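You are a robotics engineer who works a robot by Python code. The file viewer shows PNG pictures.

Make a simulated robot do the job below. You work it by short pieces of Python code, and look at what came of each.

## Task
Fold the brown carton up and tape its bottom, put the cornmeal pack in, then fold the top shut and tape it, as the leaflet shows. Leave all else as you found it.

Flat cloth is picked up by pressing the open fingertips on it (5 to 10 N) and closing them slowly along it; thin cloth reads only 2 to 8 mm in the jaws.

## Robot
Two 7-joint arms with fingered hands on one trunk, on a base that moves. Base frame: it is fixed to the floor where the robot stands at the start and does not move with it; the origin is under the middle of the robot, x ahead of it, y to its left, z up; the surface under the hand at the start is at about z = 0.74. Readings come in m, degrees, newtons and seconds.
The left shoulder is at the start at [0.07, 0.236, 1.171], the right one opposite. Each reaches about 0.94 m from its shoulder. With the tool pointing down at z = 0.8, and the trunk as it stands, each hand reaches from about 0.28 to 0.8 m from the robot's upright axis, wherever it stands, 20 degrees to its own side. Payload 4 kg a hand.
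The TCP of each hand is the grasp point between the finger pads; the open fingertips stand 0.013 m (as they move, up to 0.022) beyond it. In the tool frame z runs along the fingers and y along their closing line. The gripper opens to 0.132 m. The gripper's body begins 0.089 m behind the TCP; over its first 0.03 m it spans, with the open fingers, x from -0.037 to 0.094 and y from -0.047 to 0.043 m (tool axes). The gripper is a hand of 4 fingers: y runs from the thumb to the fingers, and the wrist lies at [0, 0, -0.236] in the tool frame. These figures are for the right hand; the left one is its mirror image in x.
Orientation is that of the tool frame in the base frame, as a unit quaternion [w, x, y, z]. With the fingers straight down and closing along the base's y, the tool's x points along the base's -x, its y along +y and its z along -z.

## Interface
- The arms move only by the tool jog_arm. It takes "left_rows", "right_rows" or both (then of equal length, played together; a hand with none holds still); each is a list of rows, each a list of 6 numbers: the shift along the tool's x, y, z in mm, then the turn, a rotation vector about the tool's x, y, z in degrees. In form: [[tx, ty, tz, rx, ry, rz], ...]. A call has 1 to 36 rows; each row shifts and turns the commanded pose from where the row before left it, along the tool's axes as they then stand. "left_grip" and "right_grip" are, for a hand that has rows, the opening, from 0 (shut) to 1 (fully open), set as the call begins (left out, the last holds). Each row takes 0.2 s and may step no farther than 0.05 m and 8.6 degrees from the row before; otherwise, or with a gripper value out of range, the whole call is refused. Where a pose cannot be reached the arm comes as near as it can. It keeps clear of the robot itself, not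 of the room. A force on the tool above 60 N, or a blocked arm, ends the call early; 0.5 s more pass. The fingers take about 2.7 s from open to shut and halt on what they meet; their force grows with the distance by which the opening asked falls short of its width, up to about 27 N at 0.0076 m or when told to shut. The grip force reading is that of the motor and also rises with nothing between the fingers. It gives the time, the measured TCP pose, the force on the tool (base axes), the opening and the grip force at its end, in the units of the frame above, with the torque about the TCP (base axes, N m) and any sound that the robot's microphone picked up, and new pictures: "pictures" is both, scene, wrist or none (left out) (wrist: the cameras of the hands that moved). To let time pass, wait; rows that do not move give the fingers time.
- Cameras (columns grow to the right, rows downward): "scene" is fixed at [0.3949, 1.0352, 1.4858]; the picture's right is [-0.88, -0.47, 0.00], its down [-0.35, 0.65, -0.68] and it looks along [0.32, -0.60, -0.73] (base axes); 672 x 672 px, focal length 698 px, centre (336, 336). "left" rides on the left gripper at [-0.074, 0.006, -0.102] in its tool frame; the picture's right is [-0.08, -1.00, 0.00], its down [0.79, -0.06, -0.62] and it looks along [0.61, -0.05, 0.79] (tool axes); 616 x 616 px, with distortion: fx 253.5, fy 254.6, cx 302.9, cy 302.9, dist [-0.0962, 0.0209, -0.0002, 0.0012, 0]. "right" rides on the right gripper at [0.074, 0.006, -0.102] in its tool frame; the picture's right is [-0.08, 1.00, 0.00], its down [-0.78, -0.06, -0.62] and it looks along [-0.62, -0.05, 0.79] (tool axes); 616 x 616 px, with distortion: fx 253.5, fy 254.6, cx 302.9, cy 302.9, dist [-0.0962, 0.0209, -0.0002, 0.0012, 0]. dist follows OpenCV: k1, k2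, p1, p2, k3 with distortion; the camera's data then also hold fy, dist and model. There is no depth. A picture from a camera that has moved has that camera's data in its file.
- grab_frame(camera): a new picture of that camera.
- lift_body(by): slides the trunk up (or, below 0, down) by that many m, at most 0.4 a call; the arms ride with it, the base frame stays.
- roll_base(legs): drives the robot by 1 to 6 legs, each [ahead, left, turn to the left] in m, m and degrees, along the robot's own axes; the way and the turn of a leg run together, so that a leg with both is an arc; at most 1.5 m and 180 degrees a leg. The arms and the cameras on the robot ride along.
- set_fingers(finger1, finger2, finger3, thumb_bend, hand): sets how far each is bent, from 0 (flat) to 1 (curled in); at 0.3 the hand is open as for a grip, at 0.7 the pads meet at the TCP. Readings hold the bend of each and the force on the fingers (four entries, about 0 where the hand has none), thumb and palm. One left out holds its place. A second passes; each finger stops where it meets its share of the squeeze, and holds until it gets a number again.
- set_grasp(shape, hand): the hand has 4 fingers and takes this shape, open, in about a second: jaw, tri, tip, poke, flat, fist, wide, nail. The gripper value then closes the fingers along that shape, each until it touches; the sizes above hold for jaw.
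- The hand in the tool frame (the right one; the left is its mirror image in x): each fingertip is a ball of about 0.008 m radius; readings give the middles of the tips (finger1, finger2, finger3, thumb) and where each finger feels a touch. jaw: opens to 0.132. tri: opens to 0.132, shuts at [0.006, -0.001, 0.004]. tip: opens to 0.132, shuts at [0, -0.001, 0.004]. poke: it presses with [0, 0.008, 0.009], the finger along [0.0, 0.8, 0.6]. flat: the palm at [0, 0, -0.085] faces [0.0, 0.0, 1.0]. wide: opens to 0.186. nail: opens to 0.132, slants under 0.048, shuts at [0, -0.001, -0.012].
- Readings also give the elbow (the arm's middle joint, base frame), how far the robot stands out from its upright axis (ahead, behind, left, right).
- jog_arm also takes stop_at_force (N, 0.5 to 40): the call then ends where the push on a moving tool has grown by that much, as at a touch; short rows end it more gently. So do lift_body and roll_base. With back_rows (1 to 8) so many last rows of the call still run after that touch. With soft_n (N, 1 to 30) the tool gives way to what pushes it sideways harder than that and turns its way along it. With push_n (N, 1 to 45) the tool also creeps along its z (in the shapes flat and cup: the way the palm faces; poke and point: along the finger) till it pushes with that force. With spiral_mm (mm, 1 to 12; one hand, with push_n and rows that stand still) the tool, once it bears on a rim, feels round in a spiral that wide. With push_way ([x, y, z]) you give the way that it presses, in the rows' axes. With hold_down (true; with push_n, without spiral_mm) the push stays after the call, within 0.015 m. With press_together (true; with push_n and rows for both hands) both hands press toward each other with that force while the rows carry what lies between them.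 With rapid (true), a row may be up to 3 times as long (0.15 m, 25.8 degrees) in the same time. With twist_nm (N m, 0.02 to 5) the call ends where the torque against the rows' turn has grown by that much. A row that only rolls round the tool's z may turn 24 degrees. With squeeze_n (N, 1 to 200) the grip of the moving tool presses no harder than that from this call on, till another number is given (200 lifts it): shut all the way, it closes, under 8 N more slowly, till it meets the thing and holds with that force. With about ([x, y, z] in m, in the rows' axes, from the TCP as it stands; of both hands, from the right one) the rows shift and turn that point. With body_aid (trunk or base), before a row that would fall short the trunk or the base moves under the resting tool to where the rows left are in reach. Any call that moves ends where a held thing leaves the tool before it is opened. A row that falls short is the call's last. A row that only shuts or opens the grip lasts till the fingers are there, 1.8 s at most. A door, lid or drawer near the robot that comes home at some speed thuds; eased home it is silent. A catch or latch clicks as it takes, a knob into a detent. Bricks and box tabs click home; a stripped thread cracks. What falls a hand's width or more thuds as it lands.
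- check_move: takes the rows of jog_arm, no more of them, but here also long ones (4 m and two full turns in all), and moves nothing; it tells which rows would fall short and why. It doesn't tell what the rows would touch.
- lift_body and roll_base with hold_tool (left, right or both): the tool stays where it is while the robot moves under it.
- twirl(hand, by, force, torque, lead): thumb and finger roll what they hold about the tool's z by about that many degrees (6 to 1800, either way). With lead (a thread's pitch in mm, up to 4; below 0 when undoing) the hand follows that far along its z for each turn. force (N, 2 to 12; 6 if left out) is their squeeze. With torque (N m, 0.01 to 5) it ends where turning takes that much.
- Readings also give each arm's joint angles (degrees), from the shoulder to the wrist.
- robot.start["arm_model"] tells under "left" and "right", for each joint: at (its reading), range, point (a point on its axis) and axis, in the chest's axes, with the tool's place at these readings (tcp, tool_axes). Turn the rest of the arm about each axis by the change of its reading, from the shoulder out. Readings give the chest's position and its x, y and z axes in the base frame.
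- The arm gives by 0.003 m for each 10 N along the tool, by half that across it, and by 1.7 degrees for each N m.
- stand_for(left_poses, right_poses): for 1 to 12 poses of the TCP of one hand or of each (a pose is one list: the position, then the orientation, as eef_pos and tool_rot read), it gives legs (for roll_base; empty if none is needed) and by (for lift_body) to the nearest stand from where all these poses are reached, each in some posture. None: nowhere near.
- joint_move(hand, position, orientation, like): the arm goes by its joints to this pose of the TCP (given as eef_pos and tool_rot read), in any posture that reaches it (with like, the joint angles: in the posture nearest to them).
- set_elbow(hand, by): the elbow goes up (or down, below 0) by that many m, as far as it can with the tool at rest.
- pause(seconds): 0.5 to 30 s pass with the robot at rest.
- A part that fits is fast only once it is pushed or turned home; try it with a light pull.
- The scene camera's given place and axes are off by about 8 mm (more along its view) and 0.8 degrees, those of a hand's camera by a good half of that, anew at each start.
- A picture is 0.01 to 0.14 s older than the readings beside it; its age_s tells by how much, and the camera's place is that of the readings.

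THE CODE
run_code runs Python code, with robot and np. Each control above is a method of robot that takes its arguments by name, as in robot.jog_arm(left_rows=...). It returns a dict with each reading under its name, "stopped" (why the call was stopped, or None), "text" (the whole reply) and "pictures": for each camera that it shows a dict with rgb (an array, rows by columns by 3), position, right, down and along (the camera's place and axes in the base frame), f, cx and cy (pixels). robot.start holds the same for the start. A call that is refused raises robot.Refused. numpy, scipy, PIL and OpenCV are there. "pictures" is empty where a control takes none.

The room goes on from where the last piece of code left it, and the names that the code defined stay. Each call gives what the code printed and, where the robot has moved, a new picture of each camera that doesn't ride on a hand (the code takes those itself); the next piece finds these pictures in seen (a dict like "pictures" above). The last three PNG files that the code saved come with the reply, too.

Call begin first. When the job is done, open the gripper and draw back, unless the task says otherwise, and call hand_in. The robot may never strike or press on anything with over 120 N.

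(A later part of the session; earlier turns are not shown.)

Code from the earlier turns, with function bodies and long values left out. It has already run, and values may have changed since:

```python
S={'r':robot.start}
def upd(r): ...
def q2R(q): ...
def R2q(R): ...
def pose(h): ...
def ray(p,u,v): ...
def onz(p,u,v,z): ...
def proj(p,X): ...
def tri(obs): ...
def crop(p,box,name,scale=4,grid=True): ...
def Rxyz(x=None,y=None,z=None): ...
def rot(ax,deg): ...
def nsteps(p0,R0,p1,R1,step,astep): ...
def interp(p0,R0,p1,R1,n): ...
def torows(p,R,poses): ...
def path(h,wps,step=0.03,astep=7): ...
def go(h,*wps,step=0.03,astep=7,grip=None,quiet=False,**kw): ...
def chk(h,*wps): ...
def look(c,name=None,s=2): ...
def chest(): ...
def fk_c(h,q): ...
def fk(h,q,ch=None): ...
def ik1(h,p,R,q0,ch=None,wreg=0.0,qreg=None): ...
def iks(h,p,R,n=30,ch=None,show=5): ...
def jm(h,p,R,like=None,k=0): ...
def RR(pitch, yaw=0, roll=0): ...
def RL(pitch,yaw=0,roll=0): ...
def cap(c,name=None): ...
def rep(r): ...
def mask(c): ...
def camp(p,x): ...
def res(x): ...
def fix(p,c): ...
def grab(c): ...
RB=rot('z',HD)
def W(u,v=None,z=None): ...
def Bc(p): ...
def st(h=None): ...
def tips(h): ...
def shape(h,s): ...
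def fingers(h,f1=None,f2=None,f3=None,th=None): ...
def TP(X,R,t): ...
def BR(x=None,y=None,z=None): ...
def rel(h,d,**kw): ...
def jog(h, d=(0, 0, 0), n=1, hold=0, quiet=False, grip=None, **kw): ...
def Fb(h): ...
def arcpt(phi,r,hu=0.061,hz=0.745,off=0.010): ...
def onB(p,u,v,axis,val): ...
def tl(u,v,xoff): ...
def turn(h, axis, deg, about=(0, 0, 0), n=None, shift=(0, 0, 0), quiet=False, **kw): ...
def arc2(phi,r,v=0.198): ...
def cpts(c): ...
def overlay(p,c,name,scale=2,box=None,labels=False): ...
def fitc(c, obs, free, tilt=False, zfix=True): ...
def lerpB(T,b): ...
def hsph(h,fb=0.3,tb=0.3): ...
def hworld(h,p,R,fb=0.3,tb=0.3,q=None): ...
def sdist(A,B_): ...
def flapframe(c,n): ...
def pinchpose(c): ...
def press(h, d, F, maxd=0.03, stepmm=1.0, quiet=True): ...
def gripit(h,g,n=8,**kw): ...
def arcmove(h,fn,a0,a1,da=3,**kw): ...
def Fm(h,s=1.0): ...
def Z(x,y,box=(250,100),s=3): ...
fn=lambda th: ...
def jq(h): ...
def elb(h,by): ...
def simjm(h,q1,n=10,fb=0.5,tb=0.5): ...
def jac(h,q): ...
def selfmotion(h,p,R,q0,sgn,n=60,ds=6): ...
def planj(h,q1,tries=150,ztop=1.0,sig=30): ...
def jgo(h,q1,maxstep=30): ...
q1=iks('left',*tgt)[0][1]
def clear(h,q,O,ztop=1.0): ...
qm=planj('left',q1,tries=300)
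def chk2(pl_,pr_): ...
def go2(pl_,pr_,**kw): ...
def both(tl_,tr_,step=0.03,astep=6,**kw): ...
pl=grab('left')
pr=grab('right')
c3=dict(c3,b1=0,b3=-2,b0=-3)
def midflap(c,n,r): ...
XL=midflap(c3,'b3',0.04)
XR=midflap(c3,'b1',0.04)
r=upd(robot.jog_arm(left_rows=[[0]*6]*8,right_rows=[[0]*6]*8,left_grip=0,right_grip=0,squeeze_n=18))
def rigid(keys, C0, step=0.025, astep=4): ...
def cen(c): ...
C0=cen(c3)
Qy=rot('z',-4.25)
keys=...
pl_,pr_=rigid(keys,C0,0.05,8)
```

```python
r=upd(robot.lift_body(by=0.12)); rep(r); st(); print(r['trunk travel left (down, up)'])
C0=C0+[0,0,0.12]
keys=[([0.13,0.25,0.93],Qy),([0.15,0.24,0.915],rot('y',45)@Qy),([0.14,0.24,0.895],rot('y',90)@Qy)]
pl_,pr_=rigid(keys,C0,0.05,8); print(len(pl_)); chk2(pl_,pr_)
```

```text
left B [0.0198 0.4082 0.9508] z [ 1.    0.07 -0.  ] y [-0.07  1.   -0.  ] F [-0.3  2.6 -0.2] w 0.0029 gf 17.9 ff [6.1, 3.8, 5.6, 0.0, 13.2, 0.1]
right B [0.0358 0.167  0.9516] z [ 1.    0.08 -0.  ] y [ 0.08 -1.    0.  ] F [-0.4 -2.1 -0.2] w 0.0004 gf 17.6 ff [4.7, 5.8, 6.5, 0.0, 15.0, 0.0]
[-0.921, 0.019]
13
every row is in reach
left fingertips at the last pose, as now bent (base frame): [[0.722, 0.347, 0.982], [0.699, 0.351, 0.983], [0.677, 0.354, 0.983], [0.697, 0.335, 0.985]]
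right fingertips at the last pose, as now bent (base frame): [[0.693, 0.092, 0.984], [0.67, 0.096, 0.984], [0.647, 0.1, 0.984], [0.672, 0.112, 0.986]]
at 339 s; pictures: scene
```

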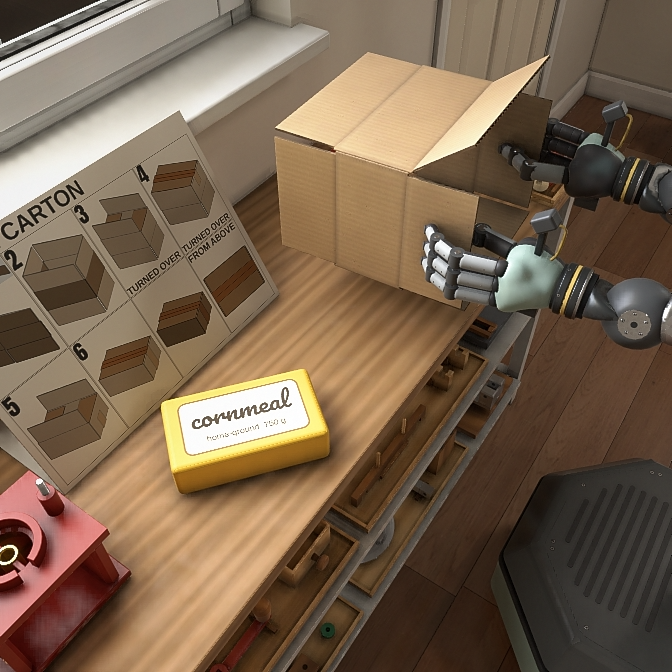

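```python
keys=[([0.13,0.25,0.93],Qy),([0.15,0.24,0.925],rot('y',45)@Qy),([0.145,0.24,0.915],rot('y',70)@Qy),([0.14,0.24,0.895],rot('y',90)@Qy)]
pl_,pr_=rigid(keys,C0); go2(pl_,pr_); print(jq('left'),jq('right'))
```

```text
left B [0.1404 0.3607 0.9871] z [-0.    0.01 -1.  ] y [-0.    1.    0.01] F [-0.   1.8 -0.1] w 0.0024 gf 17.3 ff [6.6, 3.4, 5.1, 0.0, 13.0, 0.0]
right B [0.1402 0.1184 0.9877] z [-0.    0.01 -1.  ] y [-0.   -1.   -0.01] F [-0.4 -2.1 -0.5] w 0.0003 gf 17.6 ff [5.5, 6.0, 5.1, 0.0, 14.6, 0.0]
[  23.     2.1  -20.6   88.6   26.3 -111.6   83.3] [  31.3    3.1  -39.3   80.8   58.4 -115.7   69. ]
at 345 s; pictures: scene
```

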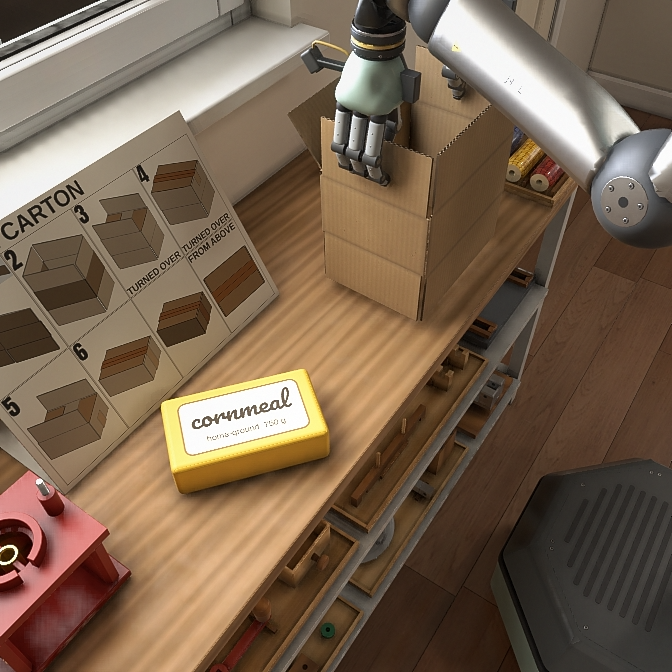

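```python
def jog2(dl,dr=None,n=1,hold=0,quiet=False,**kw):
    dr=dl if dr is None else dr; a={}
    for h,d in (('left',dl),('right',dr)):
        R=pose(h)[1]; t=[float(x) for x in R.T@RB@np.array(d,float)*1000/n]; a[h+'_rows']=[t+[0,0,0]]*n+[[0]*6]*hold
    r=upd(robot.jog_arm(**a,**kw)); rep(r)
    if not quiet: st()
    return r
jog2((0,0,-0.012),n=3,hold=2,quiet=True)
for i in range(8):
    jog2((0,0,-0.002),hold=3,quiet=True); print(Bc(pose('left')[0])[2].round(4),Fb('left').round(1),Fb('right').round(1))
    if Fb('left')[2]+Fb('right')[2]>2.5: break
r=upd(robot.jog_arm(left_rows=[[0]*6]*6,right_rows=[[0]*6]*6,left_grip=0.35,right_grip=0.35)); rep(r); st()
```

```text
0.9726 [-0.3  1.8 -1.3] [-0.5 -2.9  0. ]
0.9705 [-0.4  1.5 -0.2] [-0.1 -1.5 -0.1]
0.9692 [ 0.1  1.8 -0.6] [-0.9 -2.  -0.3]
0.9674 [0.3 1.3 0.1] [ 0.6 -1.3 -0.3]
0.9662 [-0.9  1.5  2.4] [ 0.2 -1.8  0.7]
left B [0.1397 0.3608 0.9659] z [ 0.  0. -1.] y [-0.  1.  0.] F [ 0.6 -0.8  0.2] w 0.0456 gf 0.0 ff [0.0, 0.0, 0.0, 0.0, 0.0, 0.0]
right B [0.1404 0.1199 0.9664] z [-0.    0.01 -1.  ] y [-0.   -1.   -0.01] F [-0.1  0.5  0.5] w 0.046 gf 0.1 ff [0.0, 0.0, 0.0, 0.1, 0.0, 0.0]
at 354 s; pictures: scene
```

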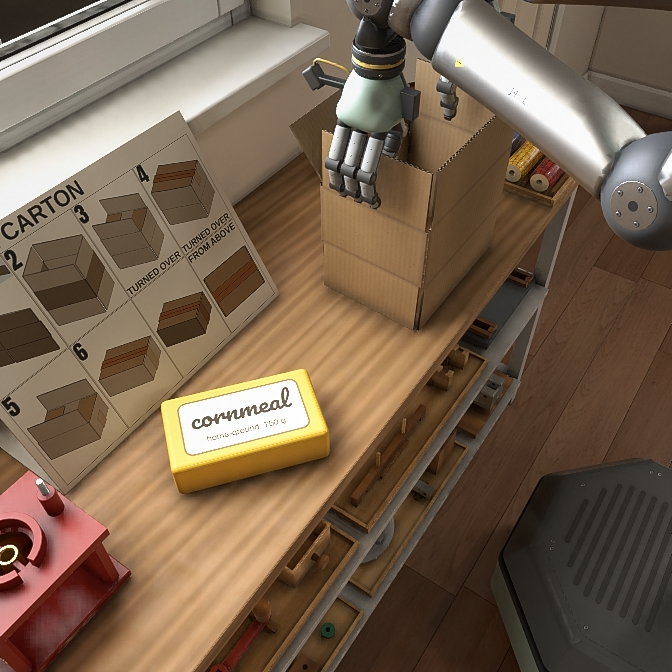

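```python
def ori(h,pitch,tilt,yaw=0):
    # camera forward; pitched down; then leaned so that the fingers point inward by tilt
    R0=(RL if h=='left' else RR)(pitch,0); return rot('z',yaw)@rot(RB@[1,0,0],-tilt if h=='left' else tilt)@R0
both((W(0.14,0.365,1.04),ori('left',82,0)),(W(0.14,0.115,1.04),ori('right',82,0)))
both((W(0.13,0.40,1.05),ori('left',62,25)),(W(0.13,0.08,1.05),ori('right',62,25)))
print(jq('left'),jq('right'))
c4=dict(c3,R=Rxyz(x=[0,-1,0],z=[0,0,1]),b0=0,b3=0); c4['o']=np.array([0.14-0.085,0.24+0.1205,0.824]); c4['W']=0.17
pl=grab('left'); pr=grab('right'); ps=grab('scene'); overlay(pl,c4,'left.png',labels=True); overlay(pr,c4,'right.png',labels=True)
```

```text
left B [0.1408 0.365  1.0403] z [ 0.13  0.   -0.99] y [0. 1. 0.] F [-0.  -0.7  0. ] w 0.0456 gf 0.0 ff [0.0, 0.0, 0.1, 0.1, 0.1, 0.0]
right B [0.1402 0.1145 1.0408] z [ 0.14  0.   -0.99] y [-0. -1. -0.] F [-0.   0.3  1.2] w 0.046 gf 0.0 ff [0.0, 0.0, 0.0, 0.0, 0.1, 0.0]
>> left hand out of reach, approached as far as the arm can: row 6 (row 6: the arm would meet the robot's body; short by 0.006 m and 5.0 degrees)
>> right hand out of reach, approached as far as the arm can: row 6 (row 6: the arm would meet the robot's body; short by 0.006 m and 5.0 degrees)
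left B [0.1317 0.3941 1.0465] z [ 0.42 -0.32 -0.85] y [-0.01  0.93 -0.36] F [-0.1 -0.5 -0.1] w 0.0456 gf 0.0 ff [0.0, 0.0, 0.1, 0.0, 0.1, 0.0]
right B [0.1312 0.087  1.048 ] z [ 0.42  0.32 -0.85] y [-0.01 -0.94 -0.35] F [0.1 0.7 0.4] w 0.046 gf 0.0 ff [0.0, 0.1, 0.0, 0.1, 0.0, 0.0]
[  10.7   -9.5    0.7  112.1   55.  -102.4   41.5] [  9.2  -8.3 -11.2 112.7  57.2 -98.3  51.6]
at 358 s; pictures: scene, left.png, right.png
```

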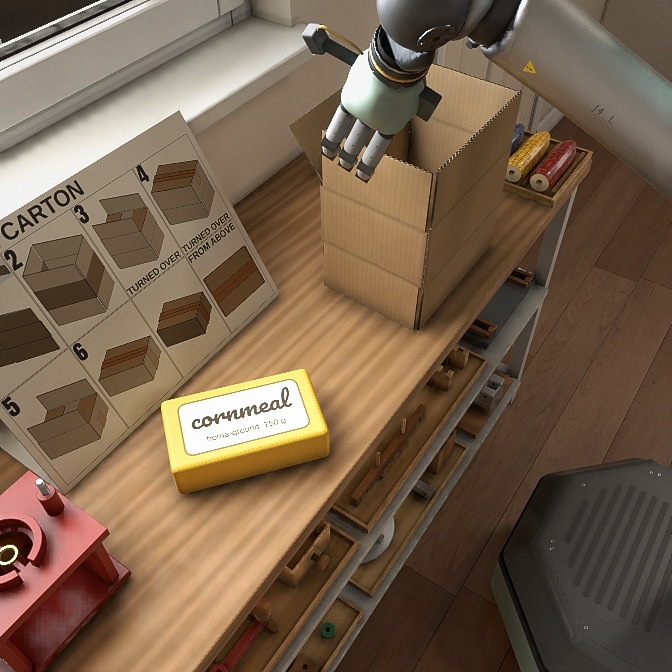

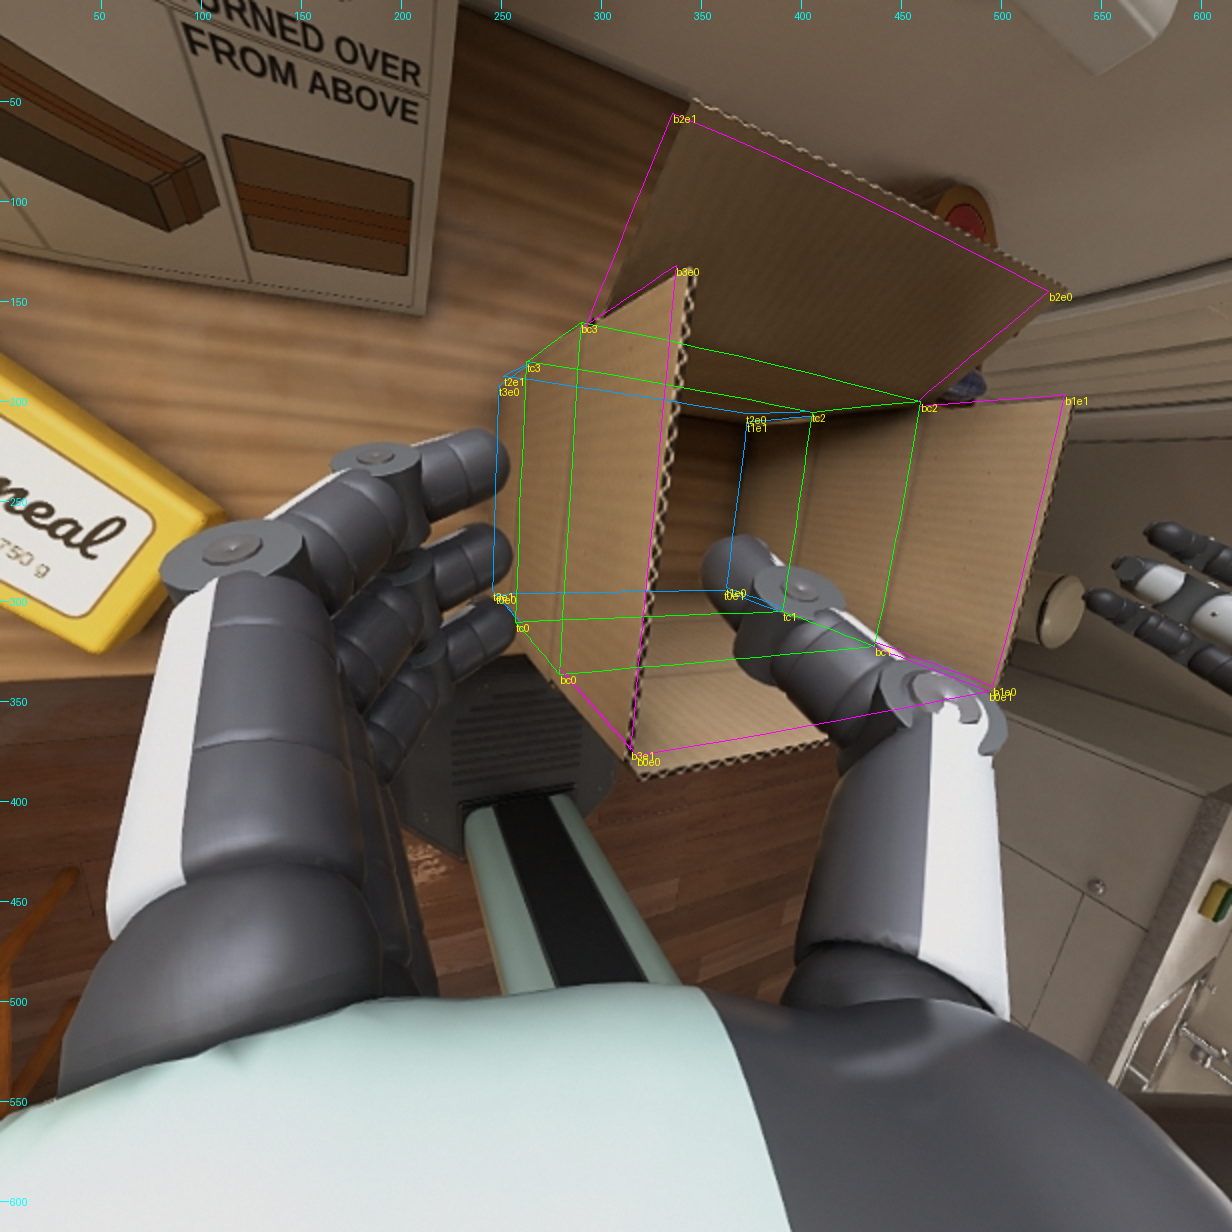

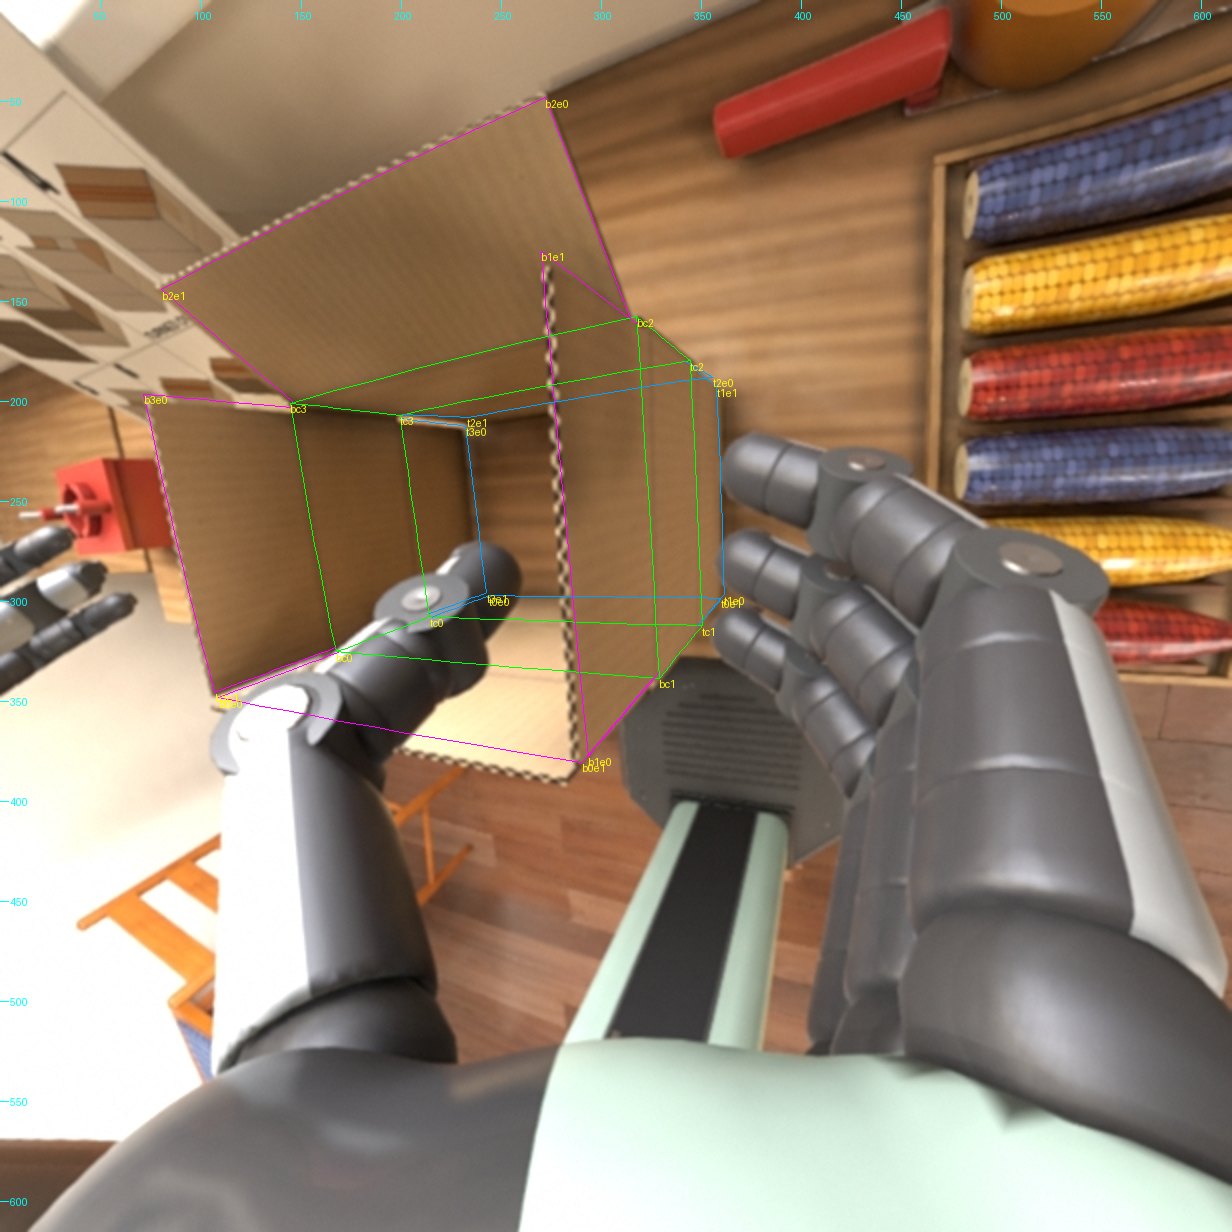

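```python
elb('left',0.15); elb('right',0.15)
def shortfold(c,n,h,phi,r=0.066,pitch=75,du=0.008):
    cc=dict(c); cc[n]=phi; r0_,d,f,no=flapframe(cc,n); q=cpts(cc)
    tilt=np.interp(phi,[0,60,116],[42,25,4]); off=np.interp(phi,[0,60,116],[0.018,0.013,0.015])
    X=(q[n+'r0']+q[n+'r1'])/2+f*r+no*off+np.array([du,0,0])
    return TP(X,ori(h,pitch,tilt),[0,0,0.004])
phis=[-15,0,20,40,60,80,100,116]
pl_=[(W(0.14,0.43,1.03),ori('left',75,42))]+[shortfold(c4,'b3','left',a) for a in phis]
pr_=[(W(0.14,0.05,1.03),ori('right',75,42))]+[shortfold(c4,'b1','right',a) for a in phis]
chk2(pl_,pr_)
for a,b in zip(pl_,pr_): print(Bc(a[0]),Bc(b[0]),sdist(hworld('left',*a,.68,.68),hworld('right',*b,.68,.68)))
```

```text
>> left hand out of reach, approached as far as the arm can: row 1
[  10.7   -9.4    0.7  112.1   54.9 -102.4   41.5] [-0.2627  0.3859  1.1094]
>> right hand out of reach, approached as far as the arm can: row 1
[  9.2  -8.3 -11.2 112.7  57.2 -98.3  51.6] [-0.2675  0.0256  1.1076]
left hand would fall short: row 1, 2, 3, 4, 5, 6, 7, 8, 9 (row 1: the arm would meet the robot's body; short by 0.016 m and 9.0 degrees; another posture of the arm reaches the last pose; with body_aid the robot looks for a place from which the rows are in reach)
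right hand would fall short: row 1, 2, 3, 4, 5, 6, 7, 8, 9 (row 1: the arm would meet the robot's body; short by 0.013 m and 7.0 degrees; another posture of the arm reaches the last pose; with body_aid the robot looks for a place from which the rows are in reach)
left fingertips at the last pose, as now bent (base frame): [[0.725, 0.304, 0.91], [0.703, 0.306, 0.905], [0.681, 0.308, 0.899], [0.695, 0.244, 0.91]]
right fingertips at the last pose, as now bent (base frame): [[0.705, 0.133, 0.91], [0.683, 0.136, 0.904], [0.661, 0.139, 0.898], [0.69, 0.199, 0.909]]
[0.14 0.43 1.03] [0.14 0.05 1.03] (0.339, 27, 27)
[0.147  0.3976 0.9844] [0.147  0.0826 0.9844] (0.274, 27, 27)
[0.147  0.3811 0.9913] [0.147  0.0991 0.9913] (0.241, 27, 27)
[0.147  0.3556 0.9932] [0.147  0.1246 0.9932] (0.181, 33, 33)
[0.147  0.3313 0.9858] [0.147  0.1489 0.9858] (0.121, 33, 33)
[0.147  0.3115 0.9702] [0.147  0.1687 0.9702] (0.071, 33, 33)
[0.147  0.299  0.9511] [0.147  0.1811 0.9511] (0.033, 33, 33)
[0.147  0.2937 0.929 ] [0.147  0.1865 0.929 ] (0.01, 33, 33)
[0.147  0.2949 0.9108] [0.147  0.1853 0.9108] (0.003, 33, 33)
at 359 s; pictures: scene
```

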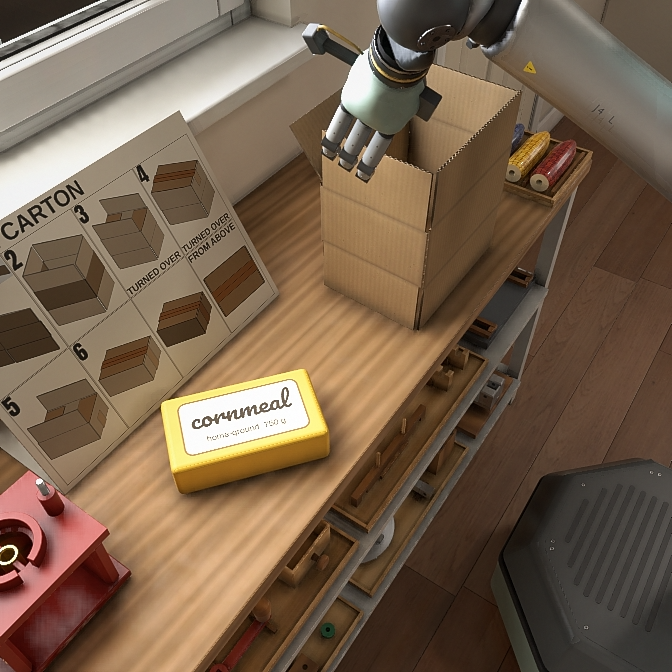

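```python
for h,n in (('left','b3'),('right','b1')):
    p,R=pose(h); print(h,'now'); 
    for sg in (1,-1):
        sm=selfmotion(h,p,R,jq(h),sg)
        for q in sm[::5]: print(sg,q.round(),Bc(fk(h,q)[2][3]).round(2))
    for a in (0,116):
        print(a); iks(h,*shortfold(c4,n,h,a),show=3)
```

```text
left now
1 [  11.  -11.    3.  112.   50. -102.   43.] [-0.26  0.37  1.11]
1 [  10.  -19.   12.  114.   26. -100.   57.] [-0.27  0.33  1.12]
-1 [  11.   -8.   -0.  111.   60. -103.   38.] [-0.26  0.39  1.11]
-1 [  15.    2.  -11.  108.   83. -109.   28.] [-0.24  0.45  1.11]
0
28 [  61.   55.  -88.   91.  -33.   11. -144.] elbow [0.44 0.72 1.34]
23 [  52.   54.  -75.   90.  -39.    9. -149.] elbow [0.43 0.72 1.31]
23 [  51.   54.  -74.   90.  -40.    9. -149.] elbow [0.42 0.72 1.31]
116
34 [  77.   21. -113.   83.  -50.  -20. -121.] elbow [0.55 0.54 1.35]
23 [ 15.   0. -14.  85. -38. -83. 142.] elbow [0.33 0.46 1.12]
23 [  60.   25.  -86.   81.  -61.  -33. -135.] elbow [0.51 0.56 1.28]
right now
1 [  8. -10. -10. 113.  52. -97.  54.] [-0.27  0.03  1.11]
1 [  6. -16.  -2. 114.  28. -95.  69.] [-0.29  0.06  1.11]
1 [  5. -21.   6. 115.   4. -95.  83.] [-0.29  0.09  1.12]
-1 [ 10.  -7. -13. 112.  62. -98.  49.] [-0.26  0.02  1.11]
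-1 [  15.   -0.  -21.  109.   83. -103.   38.] [-0.23 -0.02  1.11]
0
35 [  76.   48. -112.   95.  -18.    6. -130.] elbow [ 0.38 -0.26  1.37]
33 [  61.   50.  -89.   94.  -31.    3. -139.] elbow [ 0.35 -0.26  1.32]
28 [  52.   49.  -75.   93.  -38.    1. -144.] elbow [ 0.34 -0.25  1.29]
116
32 [  77.   12. -114.   78.  -52.  -20. -114.] elbow [ 0.49 -0.07  1.35]
21 [ 16.  -2. -25.  83. -17. -83. 133.] elbow [0.29 0.02 1.12]
21 [ 16.  -2. -25.  83. -16. -83. 132.] elbow [0.29 0.02 1.12]
at 359 s; pictures: none, as the robot has not moved
```

```python
TH3=np.array([0,-0.0755,0.004])
def shortfold(c,n,h,phi,r=0.066,pitch=70,du=0.012,tilt=0):
    cc=dict(c); cc[n]=phi; r0_,d,f,no=flapframe(cc,n); q=cpts(cc)
    X=(q[n+'r0']+q[n+'r1'])/2+f*r+no*0.011+np.array([du,0,0])
    return TP(X,ori(h,pitch,tilt),TH3)
phis=[-15,0,20,40,60,80,100,116]
pl_=[TP((0.152,0.40,1.04),ori('left',70,0),TH3)]+[shortfold(c4,'b3','left',a) for a in phis]
pr_=[TP((0.152,0.08,1.04),ori('right',70,0),TH3)]+[shortfold(c4,'b1','right',a) for a in phis]
chk2(pl_,pr_)
def cdist(A,c,skip=()):
    # least distance of hand spheres to the carton's panels
    q=cpts(c); best=(9,None,None)
    pans={f'w{i}':(q[f'tc{i}'],q[f'tc{(i+1)%4}'],q[f'bc{i}']) for i in range(4)}
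    pans.update({f'{e}{i}':(q[f'{e}{i}r0'],q[f'{e}{i}r1'],q[f'{e}{i}e0']) for e in 'bt' for i in range(4)})
    for k,(o,a,b) in pans.items():
        if k in skip: continue
        e1,e2=a-o,b-o; s=np.clip((A[:,:3]-o)@e1/(e1@e1),0,1); t=np.clip((A[:,:3]-o)@e2/(e2@e2),0,1)
        D=np.linalg.norm(A[:,:3]-(o+s[:,None]*e1+t[:,None]*e2),axis=1)-A[:,3]-0.002
        if D.min()<best[0]: best=(round(float(D.min()),3),k,int(D.argmin()))
    return best
for a,A_,B_ in zip(phis,pl_[1:],pr_[1:]):
    cc=dict(c4,b1=a,b3=a); print(a,Bc(A_[0]),cdist(hworld('left',*A_),cc,('b3',)),cdist(hworld('left',*A_),cc),cdist(hworld('right',*B_),cc,('b1',)))
```

```text
every row is in reach
left fingertips at the last pose, as now bent (base frame): [[0.737, 0.38, 0.91], [0.715, 0.383, 0.903], [0.694, 0.385, 0.895], [0.708, 0.32, 0.904]]
right fingertips at the last pose, as now bent (base frame): [[0.7, 0.056, 0.91], [0.679, 0.058, 0.902], [0.657, 0.061, 0.894], [0.685, 0.122, 0.903]]
-15 [0.1506 0.4637 0.9871] (0.057, 'w3', 27) (-0.001, 'b3', 30) (0.057, 'w1', 27)
0 [0.1506 0.447  0.9922] (0.057, 'w3', 27) (0.001, 'b3', 27) (0.057, 'w1', 27)
20 [0.1506 0.4238 0.992 ] (0.057, 'w3', 27) (0.001, 'b3', 27) (0.057, 'w1', 27)
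40 [0.1506 0.402  0.9838] (0.057, 'w3', 27) (0.001, 'b3', 27) (0.057, 'w1', 27)
60 [0.1506 0.3843 0.9687] (0.052, 'b0', 36) (0.001, 'b3', 27) (0.052, 'b0', 36)
80 [0.1506 0.3729 0.9485] (0.034, 'b0', 36) (0.001, 'b3', 27) (0.034, 'b0', 36)
100 [0.1506 0.3691 0.9256] (0.017, 'b0', 36) (0.001, 'b3', 27) (0.017, 'b0', 36)
116 [0.1506 0.3719 0.9072] (0.006, 'b0', 43) (0.001, 'b3', 27) (0.006, 'b0', 43)
at 359 s; pictures: scene
```

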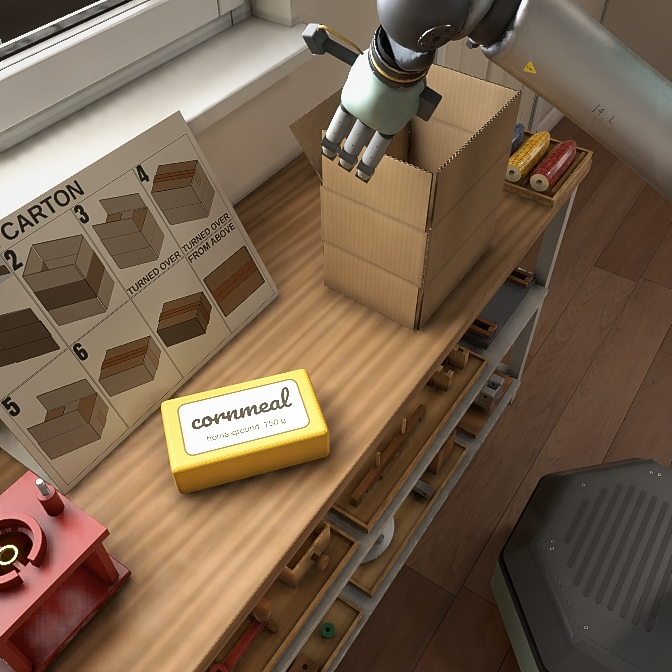

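```python
both(pl_[0],pr_[0],left_grip=1,right_grip=1)
upd(robot.pause(seconds=1))
both(shortfold(c4,'b3','left',-15,pitch=73),shortfold(c4,'b1','right',-15,pitch=73),step=0.015,stop_at_force=3)
def fold2(c,nl,nr,a0,a1,**kw):
    A=np.linspace(a0,a1,int(np.ceil(abs(a1-a0)/5))+1)
    rl=[shortfold(c,nl,'left',a,**kw) for a in A]; rr=[shortfold(c,nr,'right',a,**kw) for a in A]
    r=upd(robot.jog_arm(left_rows=torows(*rl[0],rl[1:])+[[0]*6]*2,right_rows=torows(*rr[0],rr[1:])+[[0]*6]*2)); rep(r)
    print(a1,Fb('left').round(1),Fb('right').round(1),tips('left')[3],tips('right')[3]); return r
a=-15
for b_ in (10,35,60):
    r=fold2(c4,'b3','b1',a,b_,pitch=73); a=b_
    if r['stopped'] or max(np.linalg.norm(Fb('left')),np.linalg.norm(Fb('right')))>8: break
pl=grab('left'); pr=grab('right'); cc=dict(c4,b1=a,b3=a); overlay(pl,cc,'left.png'); overlay(pr,cc,'right.png')
```

```text
left B [0.1493 0.4765 1.0449] z [ 0.35 -0.   -0.94] y [-0.01  1.   -0.  ] F [-0.3  0.2 -0.9] w 0.1124 gf 0.0 ff [0.1, 0.0, 0.1, 0.0, 0.0, 0.1]
right B [0.1522 0.0028 1.0422] z [ 0.34  0.   -0.94] y [ 0. -1. -0.] F [-0.2 -0.5  0.1] w 0.1123 gf 0.1 ff [0.0, 0.1, 0.0, 0.0, 0.0, 0.1]
left B [0.1524 0.464  0.9869] z [ 0.3  -0.   -0.95] y [ 0.  1. -0.] F [-0.5  0.6  0.4] w 0.1321 gf 0.1 ff [0.0, 0.0, 0.0, 0.0, 0.1, 0.0]
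right B [0.1491 0.0174 0.9878] z [ 0.3   0.   -0.95] y [-0. -1. -0.] F [ 0.1  0.  -0.4] w 0.1323 gf 0.0 ff [0.0, 0.1, 0.0, 0.0, 0.0, 0.1]
10 [-0.9  4.  -0.5] [-0.1 -3.2 -0.1] [0.1537 0.3624 0.99  ] [0.1513 0.1181 0.9921]
35 [0.5 3.7 0.9] [-0.  -5.1  1.1] [0.1529 0.3305 0.9832] [0.1522 0.1524 0.9853]
60 [1.6 0.3 2.8] [ 0.7 -2.2  2. ] [0.1526 0.3056 0.9682] [0.1522 0.1718 0.9703]
at 369 s; pictures: scene, left.png, right.png
```

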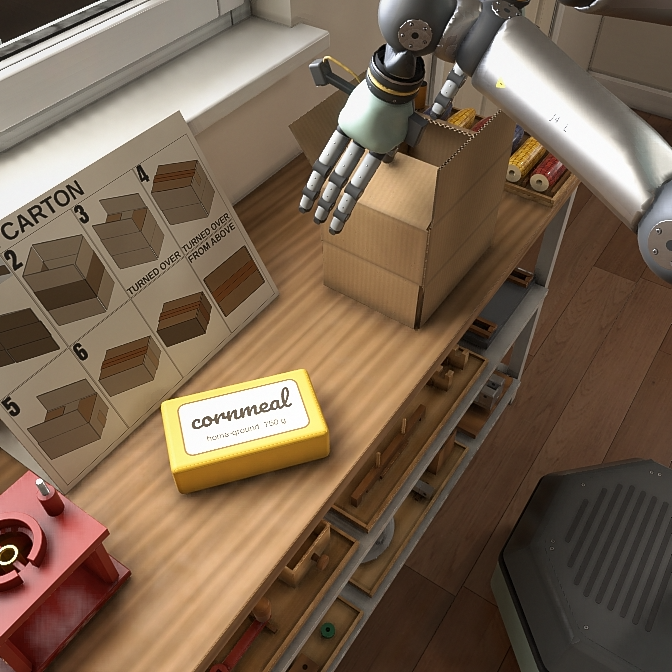

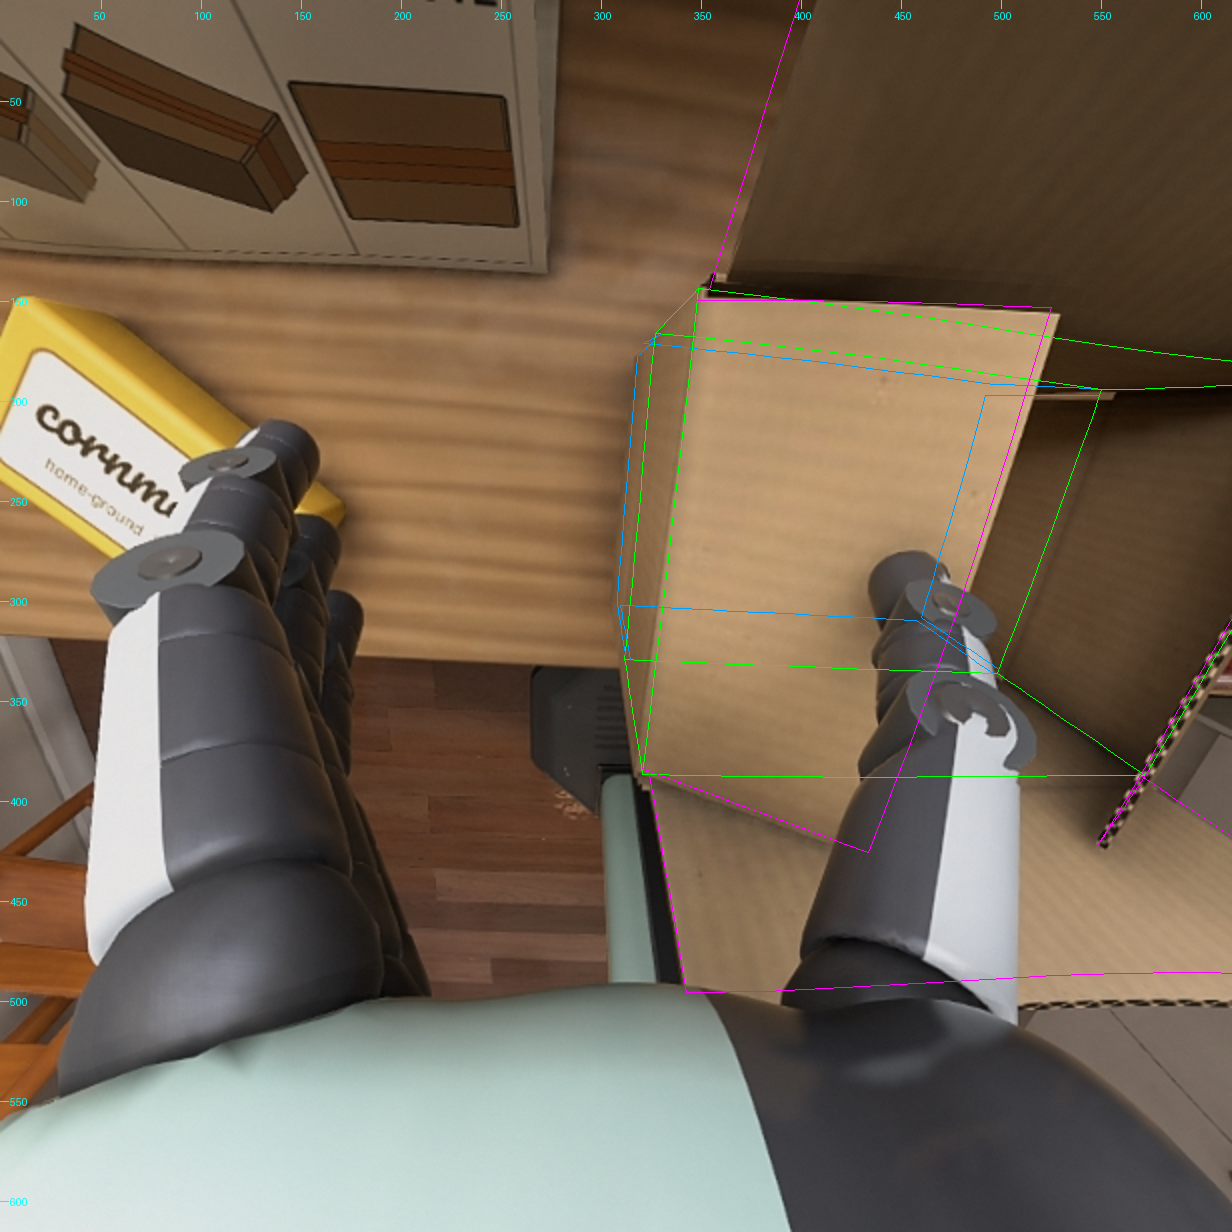

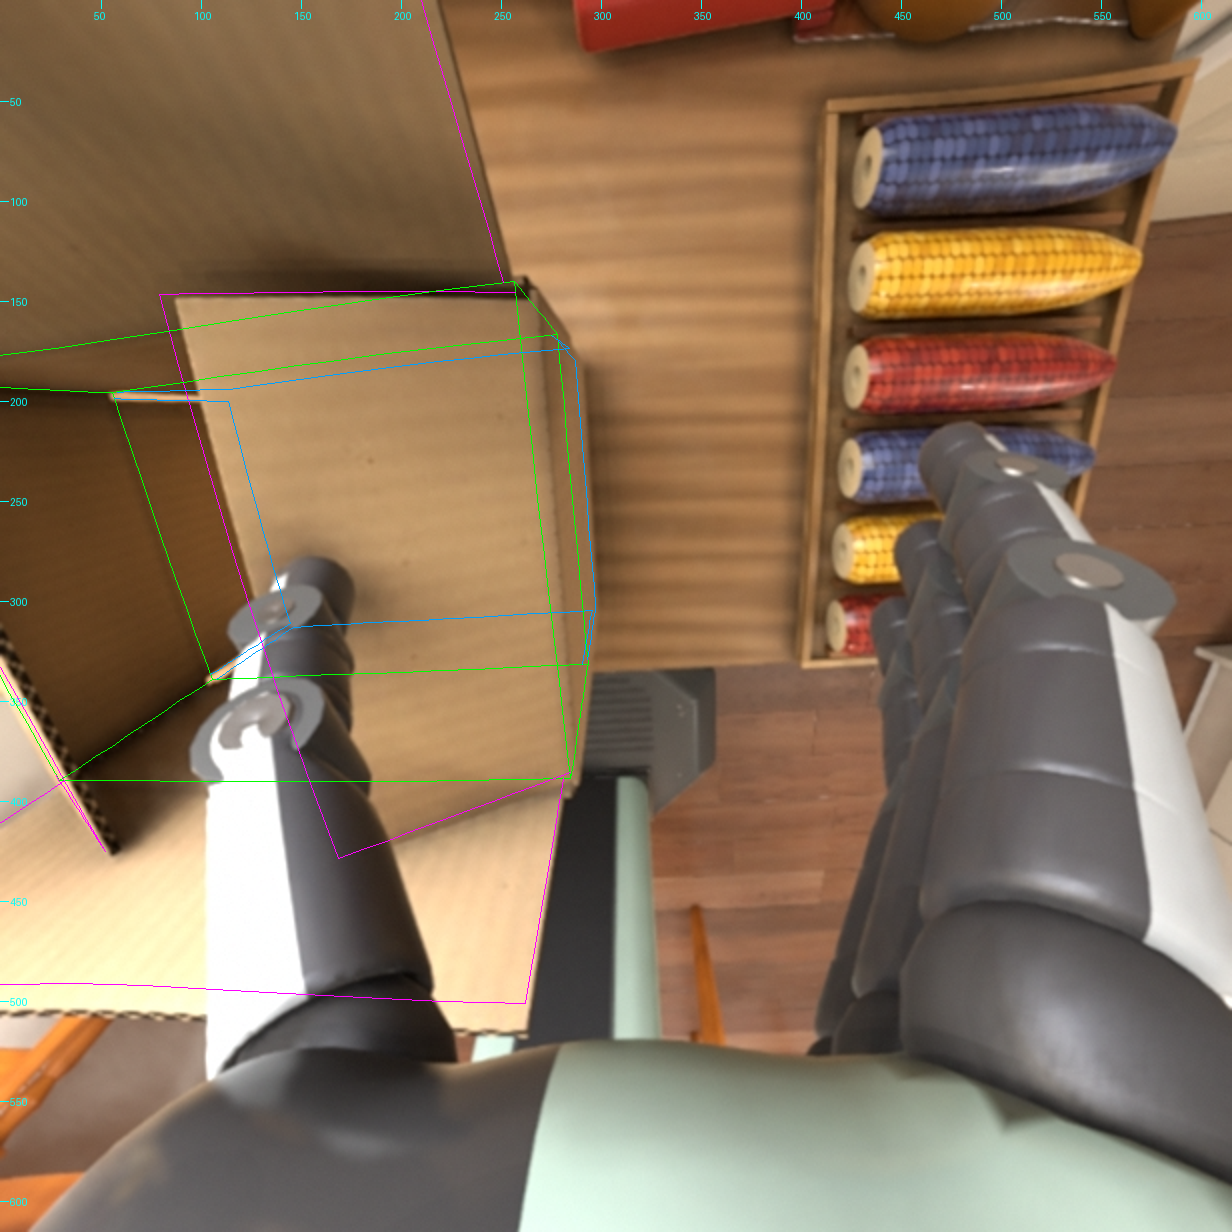

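```python
for b_ in (85,100,110,118):
    r=fold2(c4,'b3','b1',a,b_,pitch=73); a=b_
    if r['stopped'] or max(np.linalg.norm(Fb('left')),np.linalg.norm(Fb('right')))>8: break
pl=grab('left'); overlay(pl,dict(c4,b1=a,b3=a),'a.png')
for b_ in (100,90,70):
    r=fold2(c4,'b3','b1',a,b_,pitch=73); a=b_; print(S['r']['left_finger forces'],S['r']['right_finger forces'])
pl=grab('left'); pr=grab('right'); cc=dict(c4,b1=90,b3=90); overlay(pl,cc,'left.png'); overlay(pr,cc,'right.png')
```

```text
85 [1.  0.8 1.8] [-0.5  0.   3.3] [0.1516 0.2929 0.9398] [0.1505 0.1885 0.9425]
100 [0.3 0.7 2.6] [-0.5  0.1  3. ] [0.1519 0.2922 0.9243] [0.1513 0.1875 0.9249]
110 [-0.1 -0.8  2.6] [0.3 1.3 2.9] [0.1513 0.294  0.9133] [0.1532 0.1847 0.9143]
118 [-0.6  0.1  2.6] [-0.4 -0.9  3.5] [0.152  0.2964 0.9032] [0.153  0.1848 0.906 ]
100 [-0.9 -0.3  1.6] [ 0.2 -0.2  1.5] [0.1527 0.2926 0.9201] [0.1502 0.1874 0.9236]
[0.0, 0.0, 0.1, 0.0, 1.4, 0.0] [0.0, 0.0, 0.1, 0.0, 1.4, 0.0]
90 [ 0.1 -1.  -0.2] [0.7 0.6 0.6] [0.1512 0.2941 0.9322] [0.1513 0.1868 0.9349]
[0.1, 0.1, 0.0, 0.1, 0.6, 0.0] [0.0, 0.0, 0.0, 0.0, 0.6, 0.0]
70 [-0.  -0.7 -0.6] [-0.1  0.5 -0.5] [0.1524 0.301  0.9541] [0.1515 0.1784 0.9576]
[0.0, 0.1, 0.0, 0.0, 0.0, 0.0] [0.0, 0.0, 0.1, 0.0, 0.0, 0.1]
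at 379 s; pictures: scene, a.png, left.png, right.png
```

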